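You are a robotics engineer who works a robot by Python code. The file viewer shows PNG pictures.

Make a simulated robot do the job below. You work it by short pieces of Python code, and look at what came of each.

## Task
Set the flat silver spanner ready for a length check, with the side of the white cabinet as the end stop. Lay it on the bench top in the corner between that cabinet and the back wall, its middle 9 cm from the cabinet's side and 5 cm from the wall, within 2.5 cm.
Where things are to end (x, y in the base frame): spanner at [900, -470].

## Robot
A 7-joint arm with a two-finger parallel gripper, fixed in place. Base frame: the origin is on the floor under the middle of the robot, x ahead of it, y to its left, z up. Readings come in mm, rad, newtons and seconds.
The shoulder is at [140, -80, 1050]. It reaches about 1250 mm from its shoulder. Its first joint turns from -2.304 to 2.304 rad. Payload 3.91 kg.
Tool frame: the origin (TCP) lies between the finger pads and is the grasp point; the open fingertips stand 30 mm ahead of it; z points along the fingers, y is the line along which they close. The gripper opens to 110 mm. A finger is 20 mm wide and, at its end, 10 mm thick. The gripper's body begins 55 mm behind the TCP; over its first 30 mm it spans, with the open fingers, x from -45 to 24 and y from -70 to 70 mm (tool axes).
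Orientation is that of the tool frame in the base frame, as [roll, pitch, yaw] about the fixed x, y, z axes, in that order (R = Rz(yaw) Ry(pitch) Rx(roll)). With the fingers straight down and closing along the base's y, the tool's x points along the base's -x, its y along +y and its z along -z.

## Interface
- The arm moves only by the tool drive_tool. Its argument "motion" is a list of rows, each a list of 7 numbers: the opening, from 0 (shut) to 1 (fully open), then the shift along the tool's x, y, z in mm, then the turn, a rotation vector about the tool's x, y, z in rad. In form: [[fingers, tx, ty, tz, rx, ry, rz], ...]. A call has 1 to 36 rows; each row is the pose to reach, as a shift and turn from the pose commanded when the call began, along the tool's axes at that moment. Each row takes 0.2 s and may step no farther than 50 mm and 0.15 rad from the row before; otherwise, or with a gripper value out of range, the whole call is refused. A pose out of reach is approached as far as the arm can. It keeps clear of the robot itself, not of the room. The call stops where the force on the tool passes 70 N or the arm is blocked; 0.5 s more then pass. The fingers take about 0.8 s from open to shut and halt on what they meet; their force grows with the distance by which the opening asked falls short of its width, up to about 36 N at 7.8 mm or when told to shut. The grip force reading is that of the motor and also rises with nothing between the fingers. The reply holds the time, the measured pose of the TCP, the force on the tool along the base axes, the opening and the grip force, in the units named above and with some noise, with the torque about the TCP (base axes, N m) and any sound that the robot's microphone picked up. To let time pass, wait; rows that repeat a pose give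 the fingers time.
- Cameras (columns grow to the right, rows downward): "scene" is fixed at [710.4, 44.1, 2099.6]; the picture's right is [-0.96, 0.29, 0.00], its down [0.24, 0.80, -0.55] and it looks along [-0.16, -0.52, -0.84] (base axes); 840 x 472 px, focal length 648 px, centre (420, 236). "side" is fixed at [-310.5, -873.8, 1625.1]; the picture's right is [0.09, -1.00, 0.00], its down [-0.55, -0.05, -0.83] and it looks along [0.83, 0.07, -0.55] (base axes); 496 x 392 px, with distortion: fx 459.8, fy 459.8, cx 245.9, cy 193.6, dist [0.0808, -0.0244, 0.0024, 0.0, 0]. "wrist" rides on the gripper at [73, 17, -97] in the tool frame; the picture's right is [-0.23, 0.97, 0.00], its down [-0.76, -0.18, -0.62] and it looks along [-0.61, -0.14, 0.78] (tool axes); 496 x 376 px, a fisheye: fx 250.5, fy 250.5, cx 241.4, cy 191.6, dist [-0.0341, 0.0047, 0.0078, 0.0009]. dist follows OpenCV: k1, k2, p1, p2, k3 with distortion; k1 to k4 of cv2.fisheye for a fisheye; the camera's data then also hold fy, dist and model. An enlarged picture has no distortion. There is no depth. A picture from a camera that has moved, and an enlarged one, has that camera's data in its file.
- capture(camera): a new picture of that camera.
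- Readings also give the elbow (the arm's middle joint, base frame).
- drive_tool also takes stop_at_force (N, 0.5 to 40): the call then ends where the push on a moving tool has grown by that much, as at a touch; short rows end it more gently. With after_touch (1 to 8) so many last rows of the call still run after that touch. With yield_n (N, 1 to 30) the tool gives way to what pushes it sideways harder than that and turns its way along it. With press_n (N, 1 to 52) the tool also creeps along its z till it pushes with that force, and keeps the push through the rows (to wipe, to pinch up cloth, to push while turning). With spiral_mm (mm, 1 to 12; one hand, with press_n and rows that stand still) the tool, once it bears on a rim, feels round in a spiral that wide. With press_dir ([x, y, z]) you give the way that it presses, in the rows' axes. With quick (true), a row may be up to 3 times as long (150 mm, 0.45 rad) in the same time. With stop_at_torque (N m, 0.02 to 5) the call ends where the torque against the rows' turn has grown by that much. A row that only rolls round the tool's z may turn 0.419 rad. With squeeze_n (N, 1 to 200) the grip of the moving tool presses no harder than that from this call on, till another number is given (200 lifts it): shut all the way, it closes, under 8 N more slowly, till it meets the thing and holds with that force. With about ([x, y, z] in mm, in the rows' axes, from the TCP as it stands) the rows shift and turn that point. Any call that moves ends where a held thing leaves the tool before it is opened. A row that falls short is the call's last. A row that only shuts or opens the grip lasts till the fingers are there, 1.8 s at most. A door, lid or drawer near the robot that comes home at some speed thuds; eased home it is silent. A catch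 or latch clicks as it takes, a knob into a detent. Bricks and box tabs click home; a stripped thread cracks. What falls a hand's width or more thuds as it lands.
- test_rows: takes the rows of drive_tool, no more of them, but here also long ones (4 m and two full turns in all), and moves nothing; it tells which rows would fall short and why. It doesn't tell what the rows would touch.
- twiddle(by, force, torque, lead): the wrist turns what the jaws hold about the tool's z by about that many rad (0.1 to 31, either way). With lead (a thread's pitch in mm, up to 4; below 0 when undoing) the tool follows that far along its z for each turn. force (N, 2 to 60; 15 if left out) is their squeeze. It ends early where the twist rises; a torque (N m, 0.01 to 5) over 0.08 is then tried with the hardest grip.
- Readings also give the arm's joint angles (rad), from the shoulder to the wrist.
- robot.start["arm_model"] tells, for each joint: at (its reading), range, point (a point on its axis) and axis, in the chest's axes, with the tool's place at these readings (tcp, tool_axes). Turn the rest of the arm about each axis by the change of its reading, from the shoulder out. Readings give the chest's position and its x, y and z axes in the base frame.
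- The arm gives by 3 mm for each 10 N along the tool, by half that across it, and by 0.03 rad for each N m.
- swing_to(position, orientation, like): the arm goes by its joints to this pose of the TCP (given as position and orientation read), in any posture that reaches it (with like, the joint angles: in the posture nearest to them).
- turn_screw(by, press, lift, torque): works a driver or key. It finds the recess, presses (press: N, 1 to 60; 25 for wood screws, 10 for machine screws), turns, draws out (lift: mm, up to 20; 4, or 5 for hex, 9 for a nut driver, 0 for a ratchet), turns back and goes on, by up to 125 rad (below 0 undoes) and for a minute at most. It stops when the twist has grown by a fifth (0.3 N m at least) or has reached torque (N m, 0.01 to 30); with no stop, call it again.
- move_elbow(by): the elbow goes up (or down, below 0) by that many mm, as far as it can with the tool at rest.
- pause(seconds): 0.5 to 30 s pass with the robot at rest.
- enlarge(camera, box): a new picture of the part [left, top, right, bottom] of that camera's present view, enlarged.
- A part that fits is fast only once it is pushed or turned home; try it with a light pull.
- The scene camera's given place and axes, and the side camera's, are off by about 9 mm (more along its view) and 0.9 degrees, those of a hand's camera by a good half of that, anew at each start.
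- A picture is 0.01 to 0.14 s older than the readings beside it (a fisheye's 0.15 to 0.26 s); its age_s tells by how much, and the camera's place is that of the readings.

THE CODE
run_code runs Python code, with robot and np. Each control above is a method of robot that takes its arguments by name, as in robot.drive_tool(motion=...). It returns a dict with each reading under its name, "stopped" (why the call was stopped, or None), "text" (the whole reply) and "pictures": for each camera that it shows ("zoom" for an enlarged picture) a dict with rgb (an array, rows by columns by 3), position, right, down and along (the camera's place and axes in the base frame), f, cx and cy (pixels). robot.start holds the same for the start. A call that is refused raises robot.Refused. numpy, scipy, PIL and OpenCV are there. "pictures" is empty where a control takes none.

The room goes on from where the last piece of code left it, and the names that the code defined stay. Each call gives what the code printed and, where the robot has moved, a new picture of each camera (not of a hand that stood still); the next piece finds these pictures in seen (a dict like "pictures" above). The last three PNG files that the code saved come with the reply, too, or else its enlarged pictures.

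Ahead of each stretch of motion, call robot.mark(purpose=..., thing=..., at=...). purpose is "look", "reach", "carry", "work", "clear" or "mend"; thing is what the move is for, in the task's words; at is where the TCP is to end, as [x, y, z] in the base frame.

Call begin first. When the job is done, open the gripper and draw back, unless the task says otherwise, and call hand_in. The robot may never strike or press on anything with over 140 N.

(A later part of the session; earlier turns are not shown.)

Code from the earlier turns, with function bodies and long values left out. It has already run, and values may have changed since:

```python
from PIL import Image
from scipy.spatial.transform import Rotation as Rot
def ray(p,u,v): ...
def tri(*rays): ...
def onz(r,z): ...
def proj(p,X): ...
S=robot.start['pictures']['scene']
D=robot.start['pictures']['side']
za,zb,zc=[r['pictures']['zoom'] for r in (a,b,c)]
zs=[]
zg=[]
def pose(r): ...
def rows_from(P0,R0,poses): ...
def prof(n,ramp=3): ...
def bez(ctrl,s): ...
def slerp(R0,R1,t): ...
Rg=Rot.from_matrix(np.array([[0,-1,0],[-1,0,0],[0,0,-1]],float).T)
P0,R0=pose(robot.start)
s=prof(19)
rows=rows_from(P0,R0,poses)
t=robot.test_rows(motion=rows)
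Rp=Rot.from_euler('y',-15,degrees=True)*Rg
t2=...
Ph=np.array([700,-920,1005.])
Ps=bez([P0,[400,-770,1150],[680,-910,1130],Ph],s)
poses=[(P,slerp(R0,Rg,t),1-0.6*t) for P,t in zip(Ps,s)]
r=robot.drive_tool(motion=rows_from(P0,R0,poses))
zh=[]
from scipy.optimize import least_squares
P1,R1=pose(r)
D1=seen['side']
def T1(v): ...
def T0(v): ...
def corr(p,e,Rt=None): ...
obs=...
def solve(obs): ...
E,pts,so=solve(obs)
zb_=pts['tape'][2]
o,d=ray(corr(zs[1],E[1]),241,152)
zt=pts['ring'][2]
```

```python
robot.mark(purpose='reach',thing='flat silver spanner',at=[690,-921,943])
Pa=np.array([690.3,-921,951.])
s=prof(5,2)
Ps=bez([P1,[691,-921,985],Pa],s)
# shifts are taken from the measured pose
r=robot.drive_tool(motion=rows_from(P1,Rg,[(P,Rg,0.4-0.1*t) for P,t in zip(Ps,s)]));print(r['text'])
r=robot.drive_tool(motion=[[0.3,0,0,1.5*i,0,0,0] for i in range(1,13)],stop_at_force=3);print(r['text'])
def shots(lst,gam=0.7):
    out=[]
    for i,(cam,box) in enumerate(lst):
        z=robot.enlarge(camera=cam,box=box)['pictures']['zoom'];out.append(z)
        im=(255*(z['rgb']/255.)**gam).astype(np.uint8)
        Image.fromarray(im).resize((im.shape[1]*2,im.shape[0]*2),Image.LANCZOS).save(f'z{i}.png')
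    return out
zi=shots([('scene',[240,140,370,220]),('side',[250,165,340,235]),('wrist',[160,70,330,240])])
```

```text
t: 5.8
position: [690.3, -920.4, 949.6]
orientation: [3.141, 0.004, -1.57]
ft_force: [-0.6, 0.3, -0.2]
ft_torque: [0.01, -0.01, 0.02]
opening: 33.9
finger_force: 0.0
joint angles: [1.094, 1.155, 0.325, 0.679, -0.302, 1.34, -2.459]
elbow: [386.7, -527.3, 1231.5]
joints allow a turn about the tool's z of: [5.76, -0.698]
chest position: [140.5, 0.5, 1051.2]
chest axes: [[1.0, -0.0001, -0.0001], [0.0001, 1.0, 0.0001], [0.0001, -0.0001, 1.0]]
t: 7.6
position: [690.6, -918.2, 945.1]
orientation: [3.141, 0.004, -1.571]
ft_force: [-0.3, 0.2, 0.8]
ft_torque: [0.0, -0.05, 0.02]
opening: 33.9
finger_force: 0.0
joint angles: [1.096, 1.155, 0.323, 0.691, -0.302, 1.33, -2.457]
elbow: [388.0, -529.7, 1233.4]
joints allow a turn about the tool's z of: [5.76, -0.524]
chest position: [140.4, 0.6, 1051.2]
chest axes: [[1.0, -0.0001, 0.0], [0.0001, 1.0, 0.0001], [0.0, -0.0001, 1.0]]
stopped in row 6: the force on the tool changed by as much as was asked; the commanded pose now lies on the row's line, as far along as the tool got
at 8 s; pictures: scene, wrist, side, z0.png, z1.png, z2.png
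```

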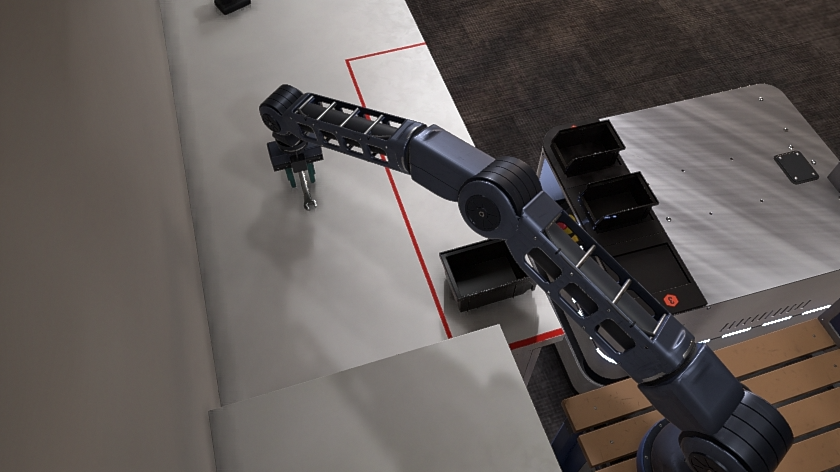

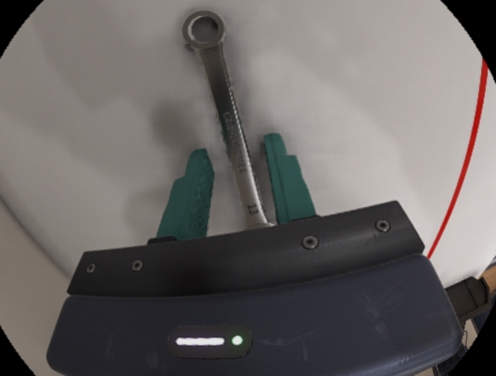

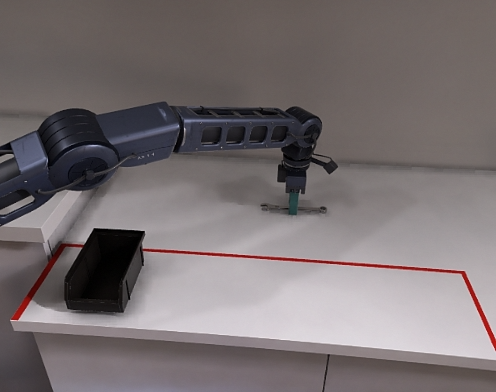

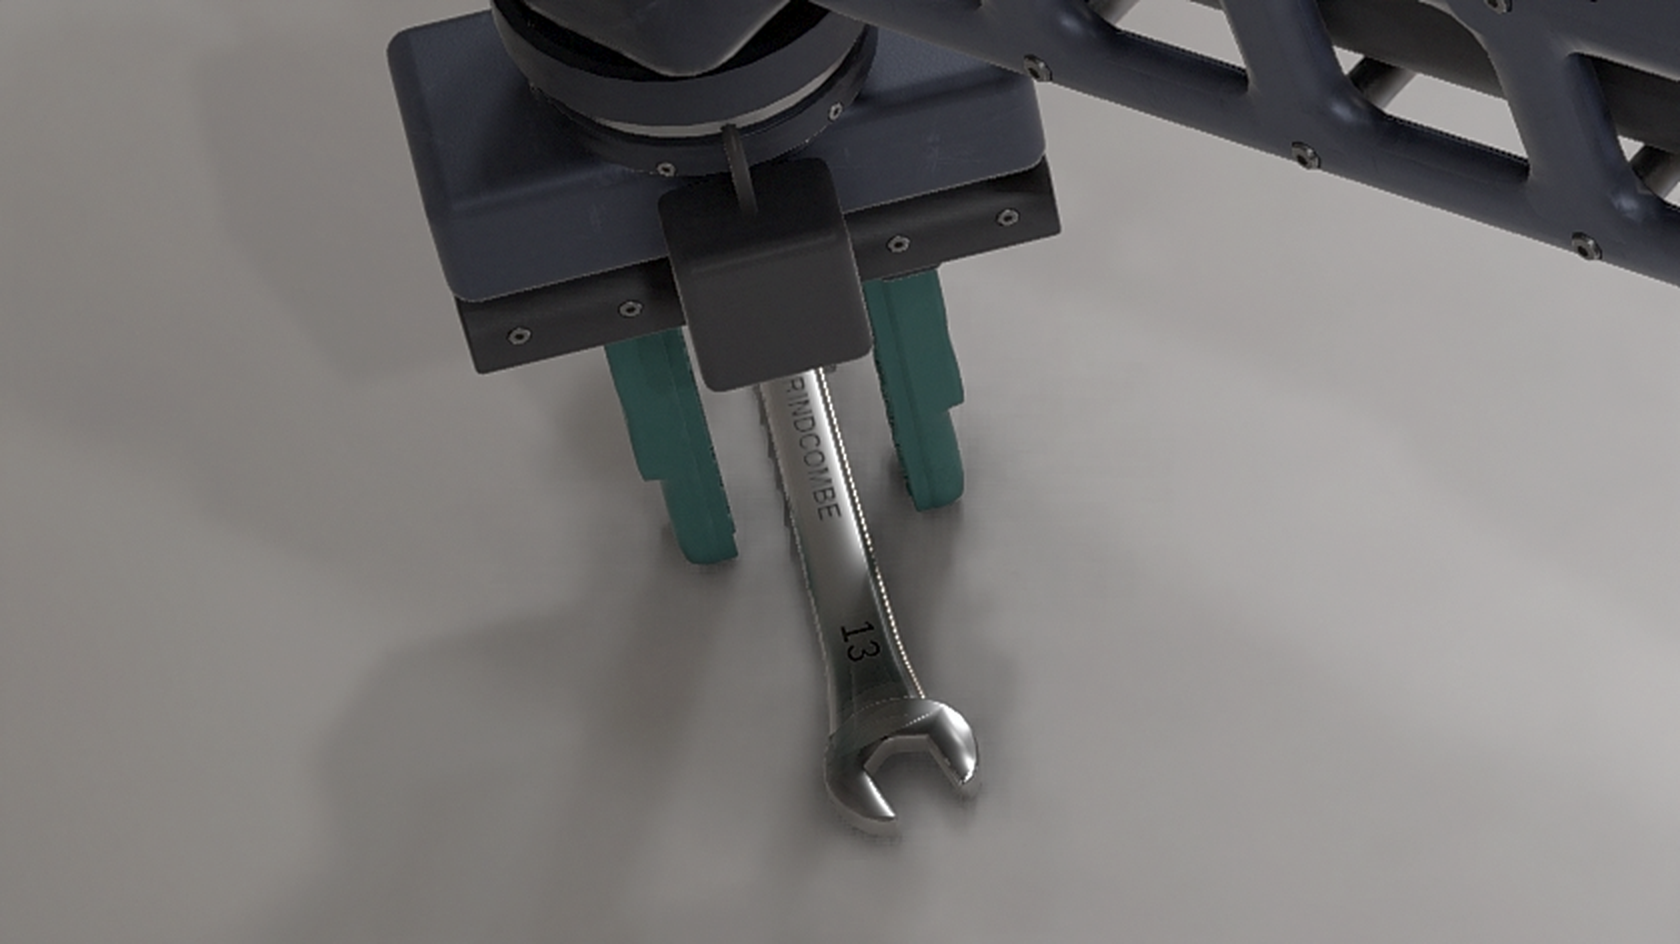

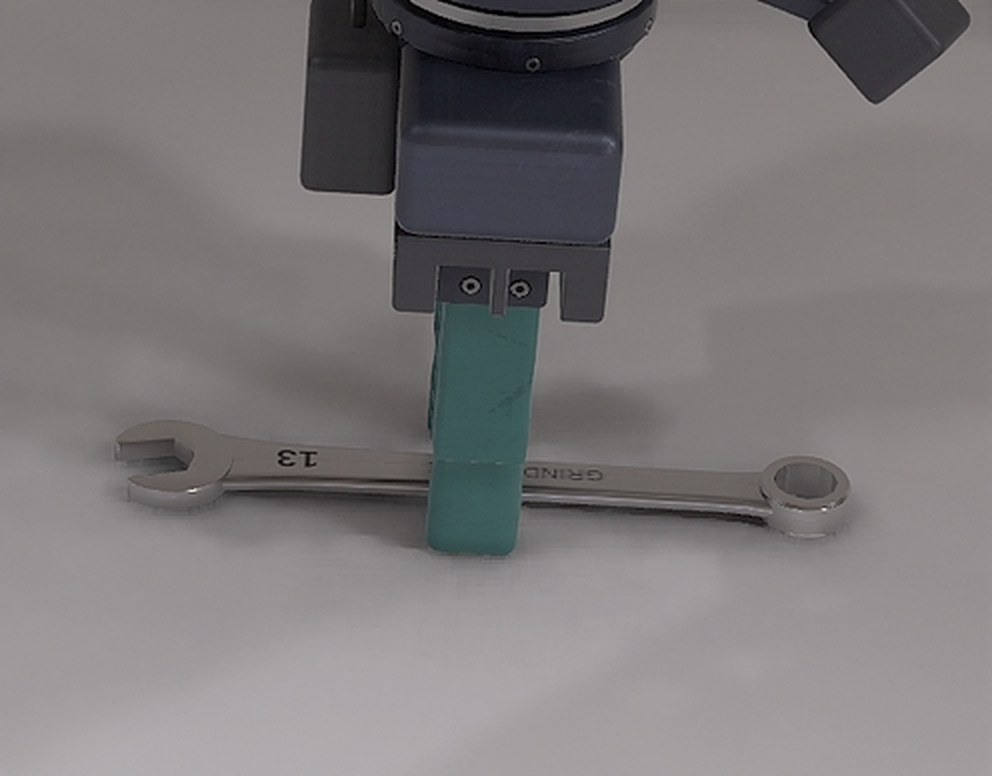

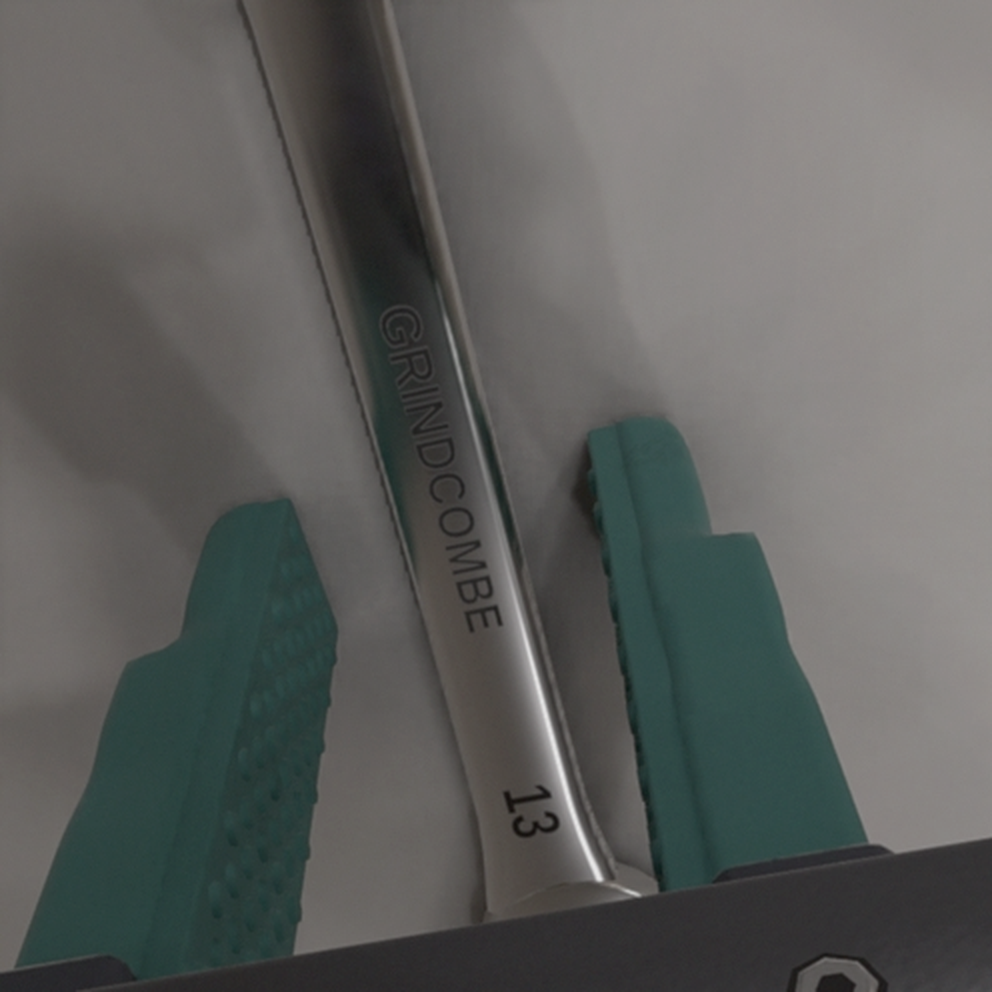

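```python
r=robot.drive_tool(motion=[[0,0,0,0,0,0,0]]);print(r['text'])
rg=r
zj=shots([('scene',[240,140,370,220]),('side',[250,165,340,235]),('wrist',[160,70,330,240])])
```

```text
t: 8.3
position: [690.7, -918.3, 945.3]
orientation: [3.141, 0.004, -1.571]
ft_force: [0.5, 0.1, 1.9]
mean force: [0.18, 0.29, 1.23]
ft_torque: [0.06, 0.0, -0.02]
opening: 12.9
finger_force: 36.0
joint angles: [1.094, 1.155, 0.323, 0.691, -0.302, 1.33, -2.457]
elbow: [388.0, -529.7, 1233.4]
joints allow a turn about the tool's z of: [5.76, -0.524]
chest position: [140.4, 0.6, 1051.2]
chest axes: [[1.0, -0.0001, 0.0], [0.0001, 1.0, 0.0001], [0.0, -0.0001, 1.0]]
at 8 s; pictures: scene, wrist, side, z0.png, z1.png, z2.png
```

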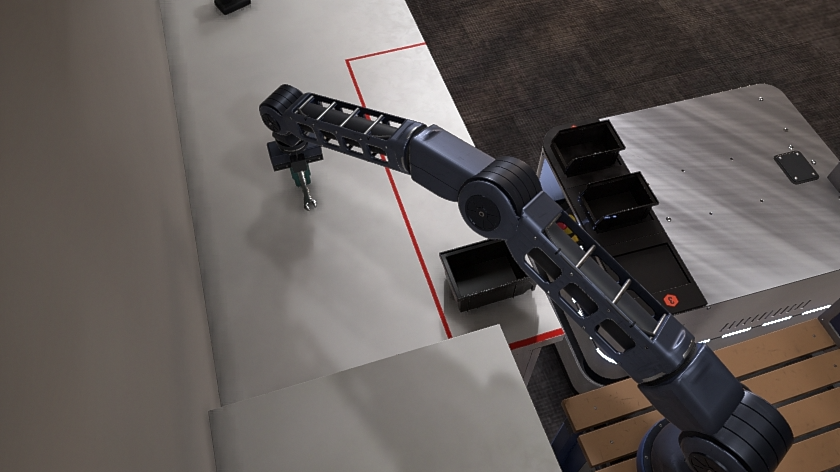

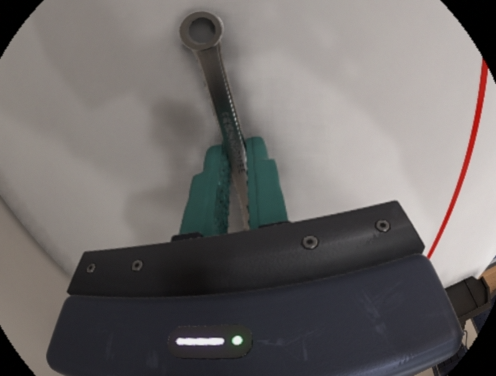

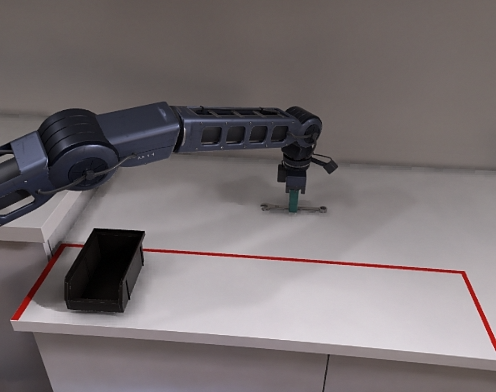

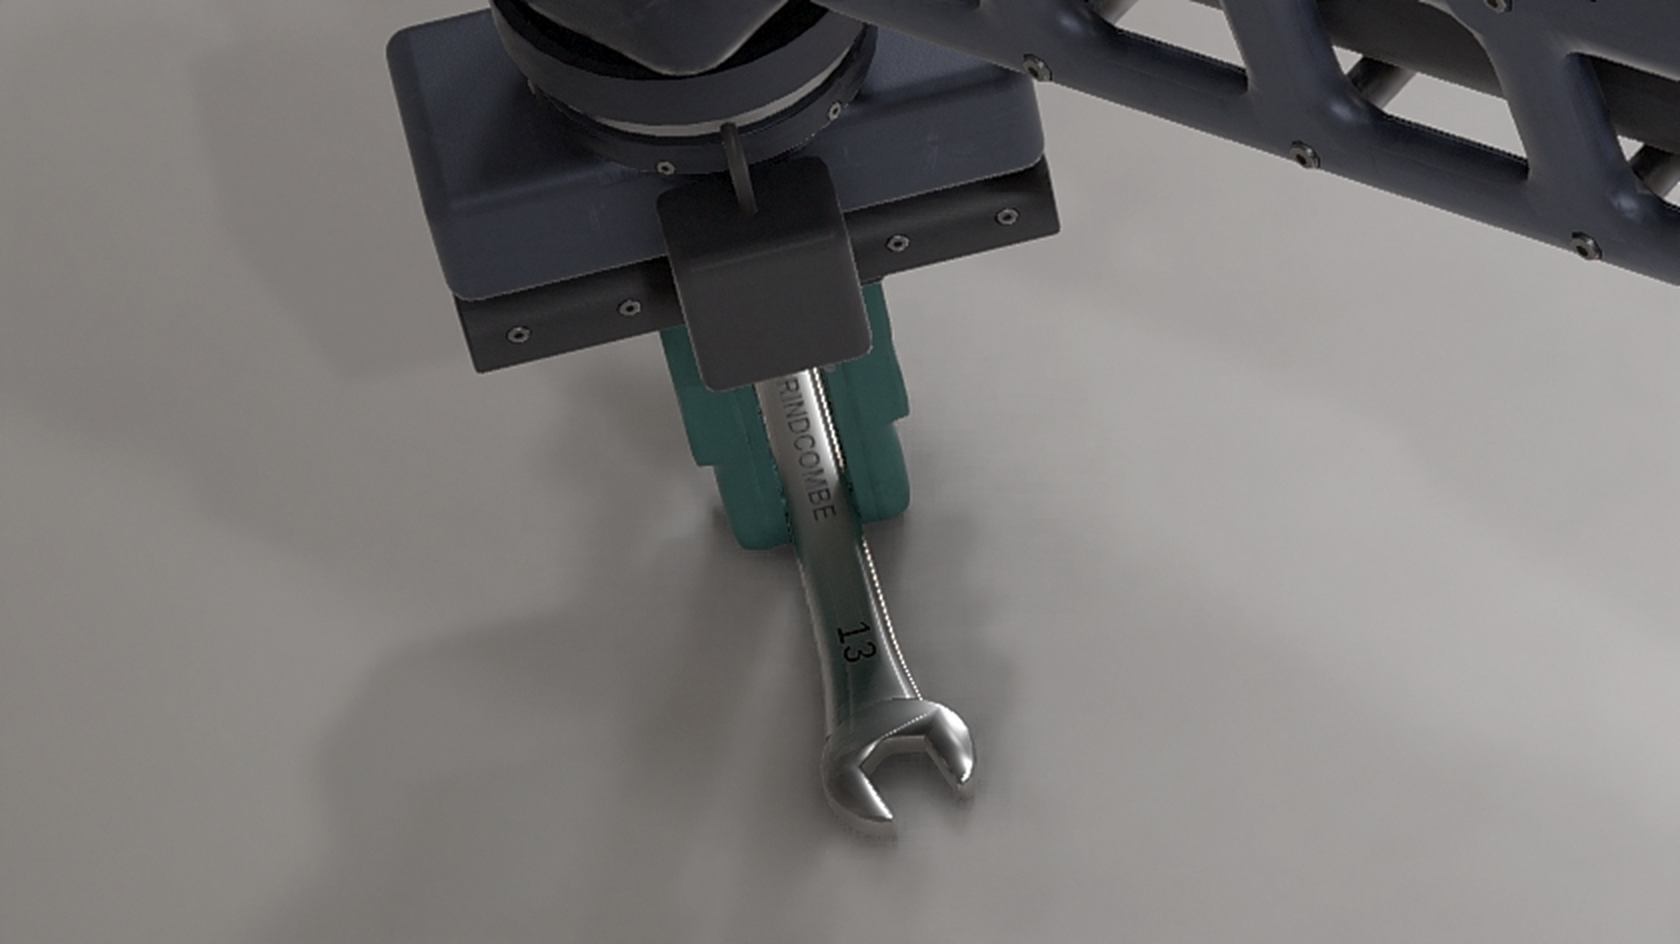

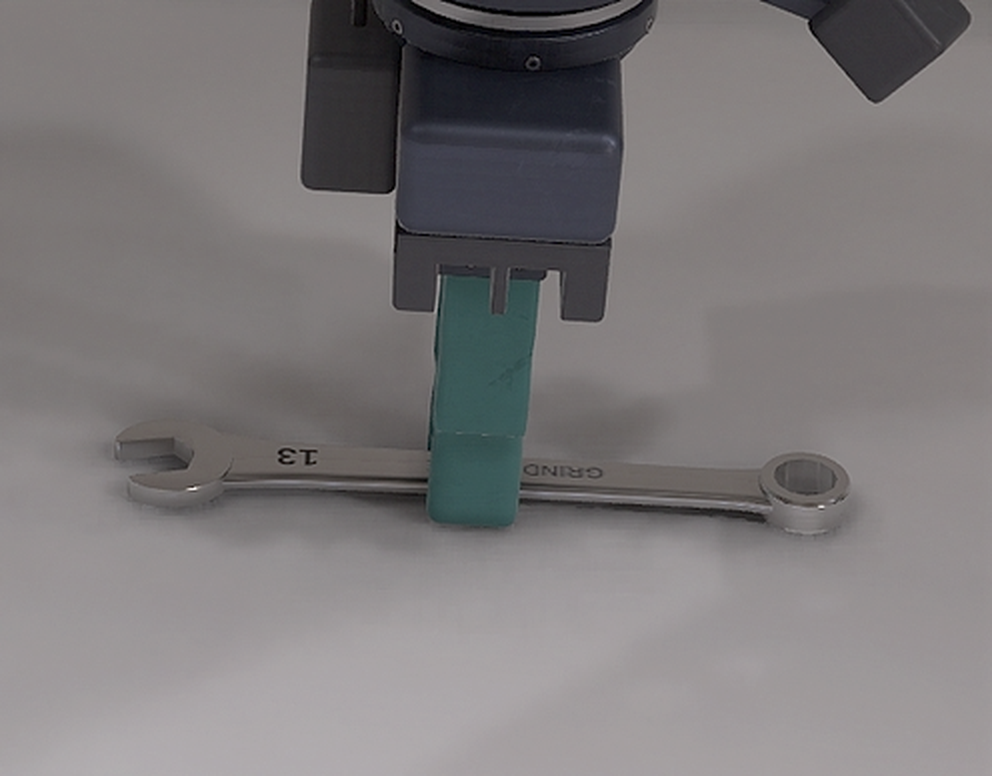

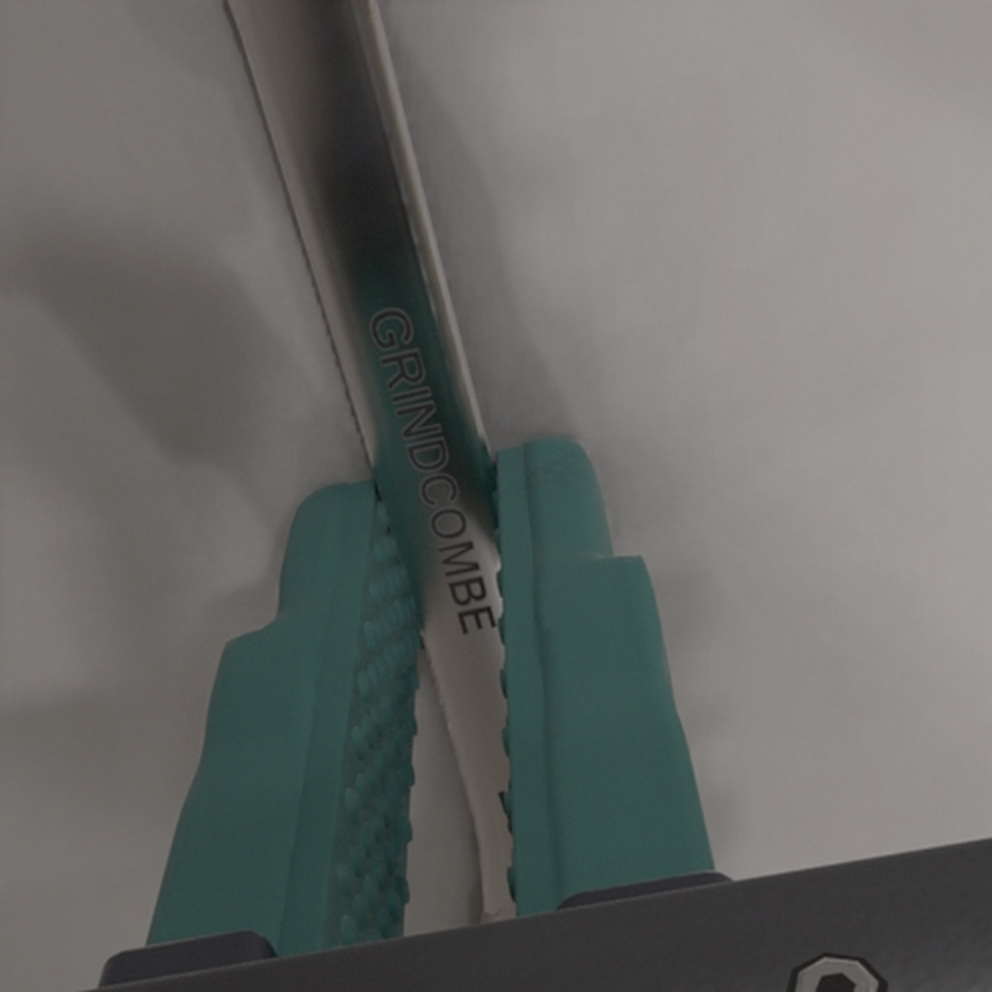

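```python
P2,R2=pose(r)
Rp=Rot.from_euler('y',-14,degrees=True)*Rg
off=np.array([2,0,26.])   # spanner's middle in the tool frame
Ppre=np.array([888,-490,945.])-Rp.apply(off)
Pfin=np.array([900,-470,923.5])-Rp.apply(off)
print(Ppre,Pfin)
s=prof(17,4)
Ps=bez([P2,P2+[0,0,100],[840,-600,1030],Ppre],s)
tt=np.clip((s-0.08)/0.75,0,1);tt=tt*tt*(3-2*tt)
rows=rows_from(P2,Rg,[(P,slerp(Rg,Rp,t),0) for P,t in zip(Ps,tt)])
print(np.linalg.norm(np.diff(Ps,axis=0),axis=1).max())
t=robot.test_rows(motion=rows);print(t['text'])
if 'every row' in t['text']:
    robot.mark(purpose='carry',thing='flat silver spanner',at=[round(float(v)) for v in Pfin])
    r=robot.drive_tool(motion=rows);print(r['text'])
    zk=shots([('scene',[150,290,350,430]),('side',[95,95,205,190]),('wrist',[60,0,420,280])])
```

```text
[ 881.71  -488.     970.228] [ 893.71  -468.     948.728]
38.91916087854279
every row is in reach
t: 9.9
position: [735.4, -822.7, 1011.0]
orientation: [-3.104, -0.003, -1.57]
ft_force: [-0.2, 0.3, -0.5]
ft_torque: [-0.02, 0.06, 0.01]
opening: 0.0
finger_force: 27.9
joint angles: [1.056, 0.953, 0.346, 0.974, -0.271, 1.229, -2.335]
elbow: [382.3, -477.5, 1328.3]
joints allow a turn about the tool's z of: [5.76, -0.873]
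chest position: [140.5, 0.5, 1051.2]
chest axes: [[1.0, -0.0001, -0.0001], [0.0001, 1.0, 0.0001], [0.0001, -0.0001, 1.0]]
stopped in row 6: the held thing left the tool; the commanded pose is now the measured one
at 10 s; pictures: scene, wrist, side, z0.png, z1.png, z2.png
```

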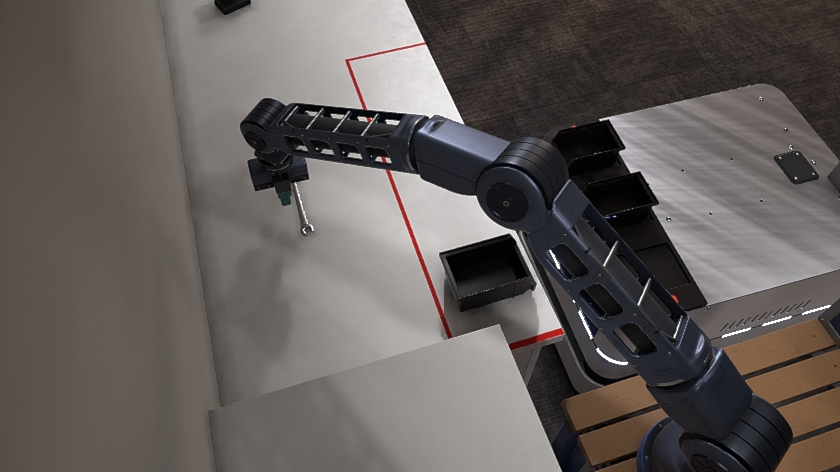

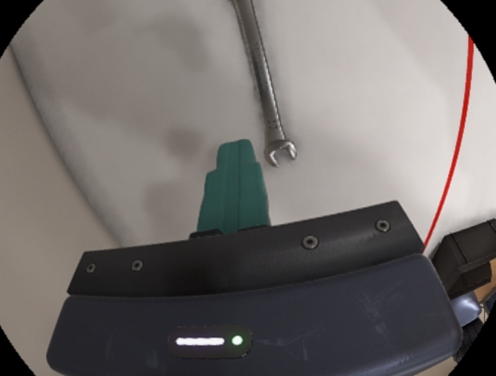

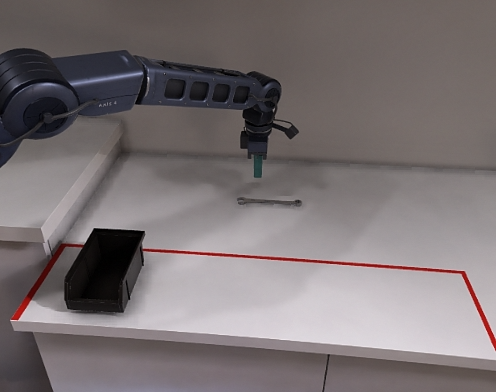

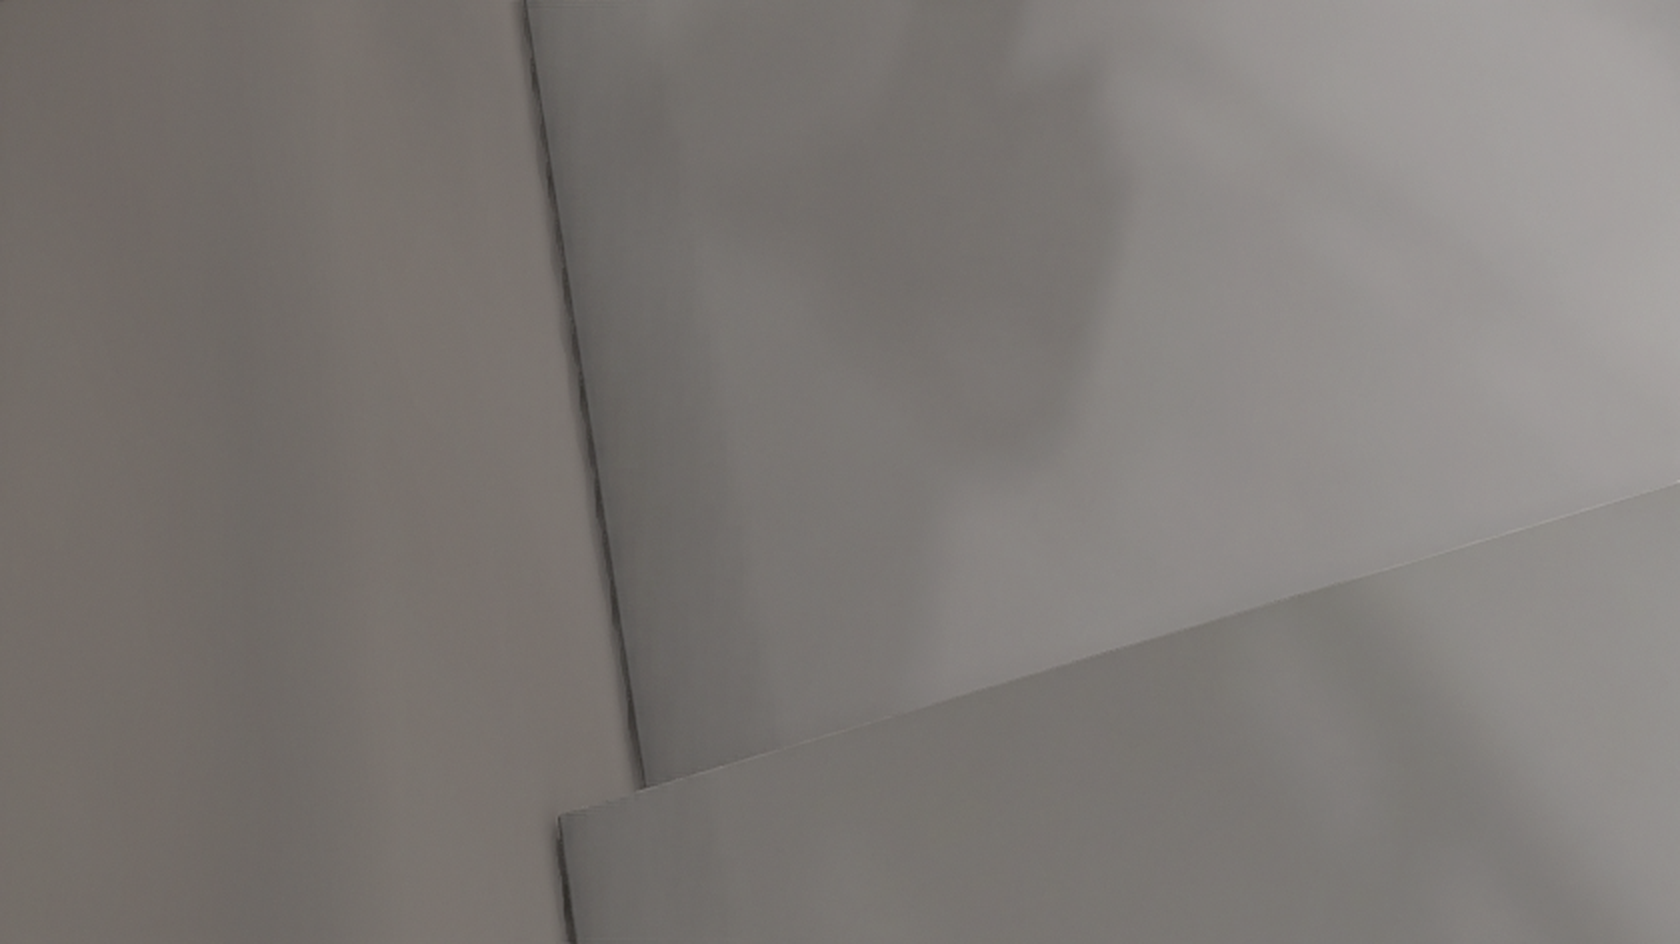

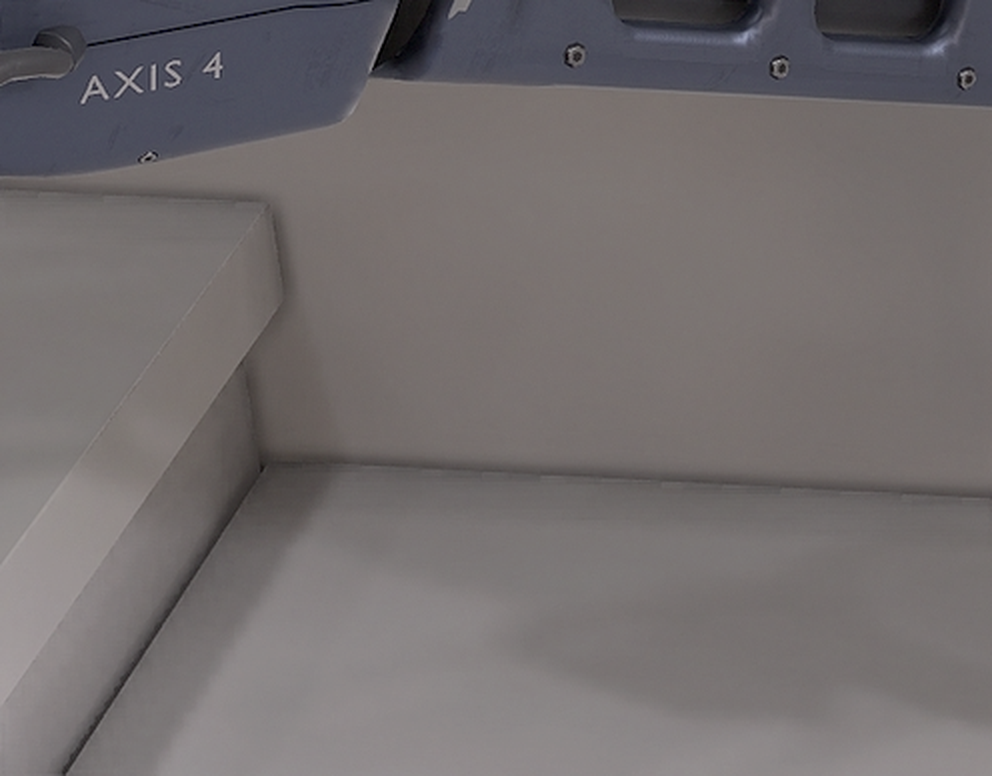

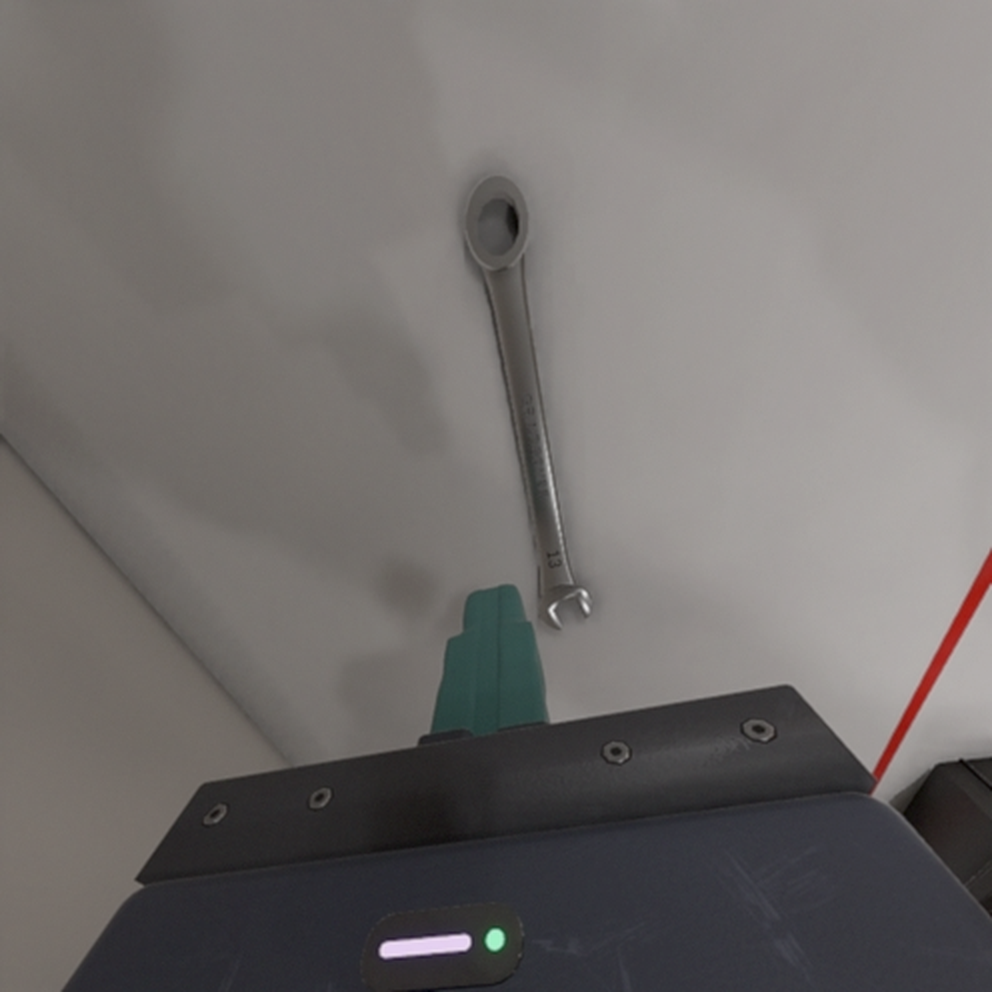

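```python
P3,R3=pose(r)
w=corr(zk[2],E[2],R3)
for n,u,v,z in [('ring',497,223,922),('ring end',496,176,922),('13',553,559,919.5),('jaw a',563,629,920),('jaw b',590,614,920)]:
    print(n,onz(ray(w,u/2,v/2),z))
zl=shots([('scene',[240,165,370,245]),('side',[228,168,310,232])])
z=robot.enlarge(camera='side',box=[228,168,310,232])['pictures']['zoom']
im=(255*(z['rgb']/255.)**0.7).astype(np.uint8)[150:270,30:470]
Image.fromarray(im).resize((im.shape[1]*4,im.shape[0]*4),Image.LANCZOS).save('z2.png')
```

```text
ring [ 712.844 -928.778  922.   ]
ring end [ 710.782 -938.366  922.   ]
13 [ 712.904 -809.917  919.5  ]
jaw a [ 713.86  -766.802  920.   ]
jaw b [ 697.771 -773.537  920.   ]
at 10 s; pictures: z0.png, z1.png, z2.png
```

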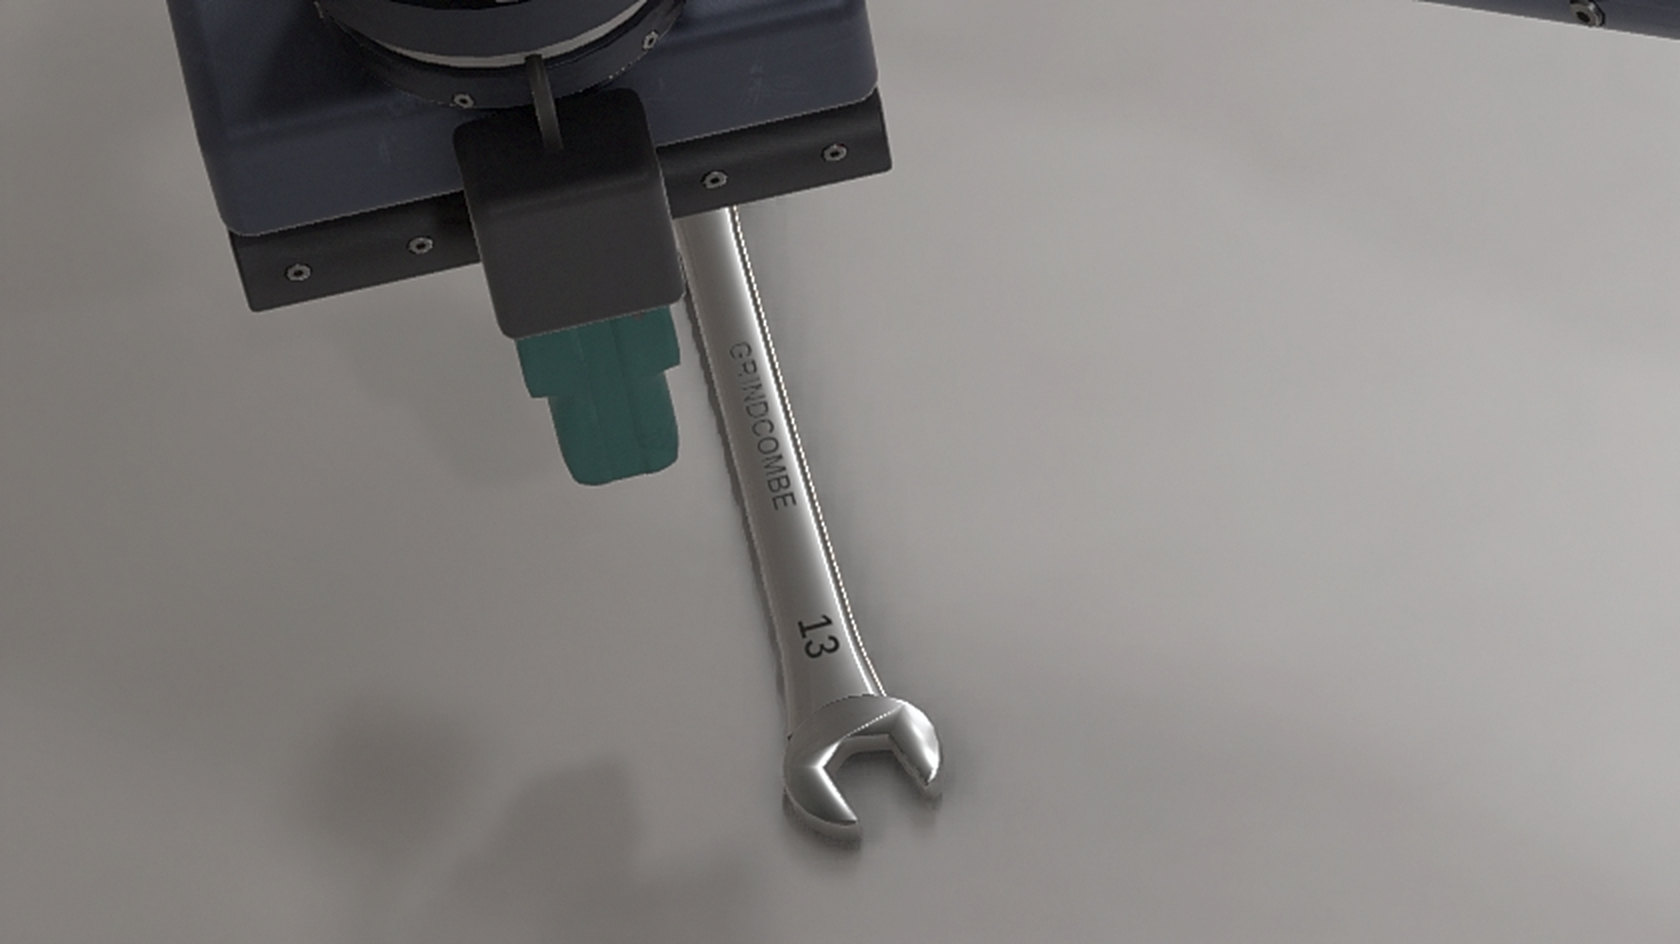

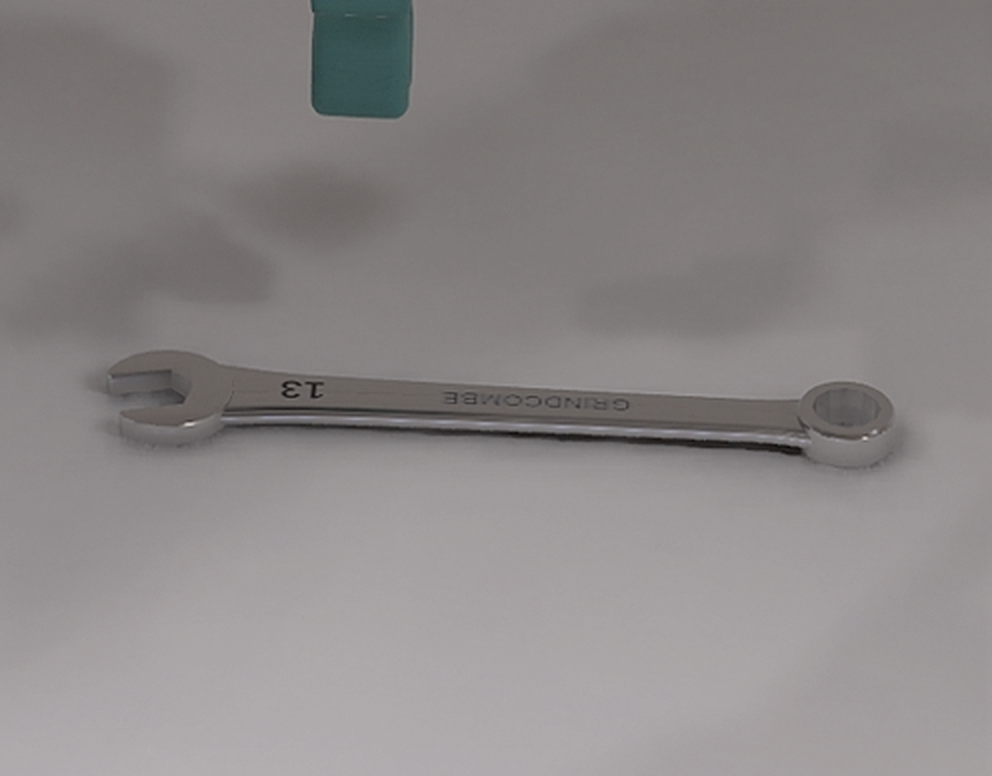

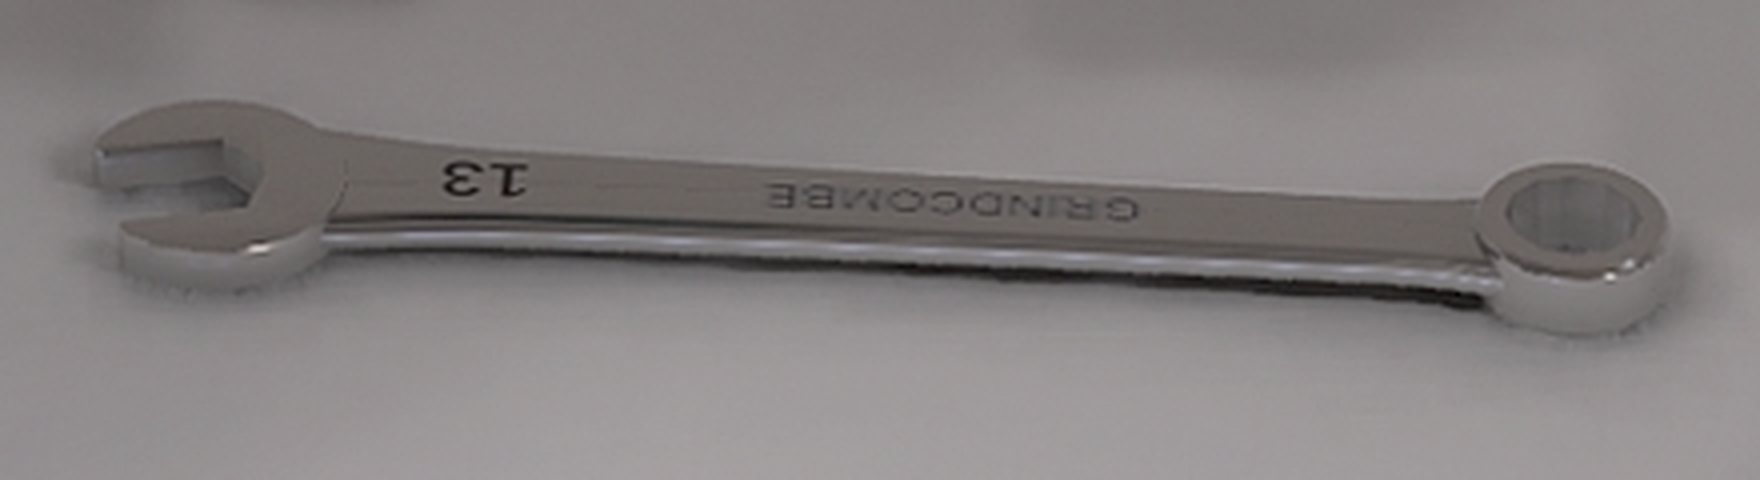

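```python
sc=corr(zl[0],E[0]);sd=corr(zl[1],E[1])
print('13',tri(ray(sc,818/2,637/2),ray(sd,303/2,390/2)))
print('G',tri(ray(sc,741/2,351/2),ray(sd,622/2,405/2)))
print('jaw a',tri(ray(sc,857/2,821/2),ray(sd,108/2,377/2)))
print('ring',onz(ray(sd,846/2,408/2),922),'ring end',onz(ray(sd,894/2,412/2),921.5))
sd0=corr(zh[1],E[1]);print('ring before',onz(ray(sd0,737/2,589/2),922))
```

```text
13 (array([ 713.137, -814.222,  918.644]), [0.1, 0.1])
G (array([ 713.455, -884.623,  919.4  ]), [0.2, 0.2])
jaw a (array([ 714.68 , -770.953,  918.244]), [0.2, 0.2])
ring [ 713.913 -933.779  922.   ] ring end [ 714.191 -944.317  921.5  ]
ring before [ 690.267 -998.495  922.   ]
at 10 s; pictures: none, as the robot has not moved
```

```python
robot.mark(purpose='mend',thing='flat silver spanner',at=[713,-854,944])
Pa=np.array([713.4,-854,948.])
s=prof(7,3)
Ps=bez([P3,[714,-853,995],Pa],s)
r=robot.drive_tool(motion=rows_from(P3,R3,[(P,slerp(R3,Rg,min(1,t*1.3)),0.26) for P,t in zip(Ps,s)]));print(r['text'])
zi=shots([('scene',[240,165,370,245]),('side',[228,168,310,232]),('wrist',[160,70,330,240])])
```

```text
t: 11.7
position: [713.1, -853.7, 948.0]
orientation: [3.136, 0.002, -1.572]
ft_force: [0.3, 0.4, 0.4]
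ft_torque: [0.0, 0.0, 0.03]
opening: 29.1
finger_force: 0.1
joint angles: [1.068, 1.037, 0.319, 0.932, -0.295, 1.215, -2.367]
elbow: [387.6, -499.0, 1292.4]
joints allow a turn about the tool's z of: [5.934, -0.698]
chest position: [140.5, 0.5, 1051.2]
chest axes: [[1.0, -0.0001, -0.0001], [0.0001, 1.0, 0.0001], [0.0001, -0.0001, 1.0]]
at 12 s; pictures: scene, wrist, side, z0.png, z1.png, z2.png
```

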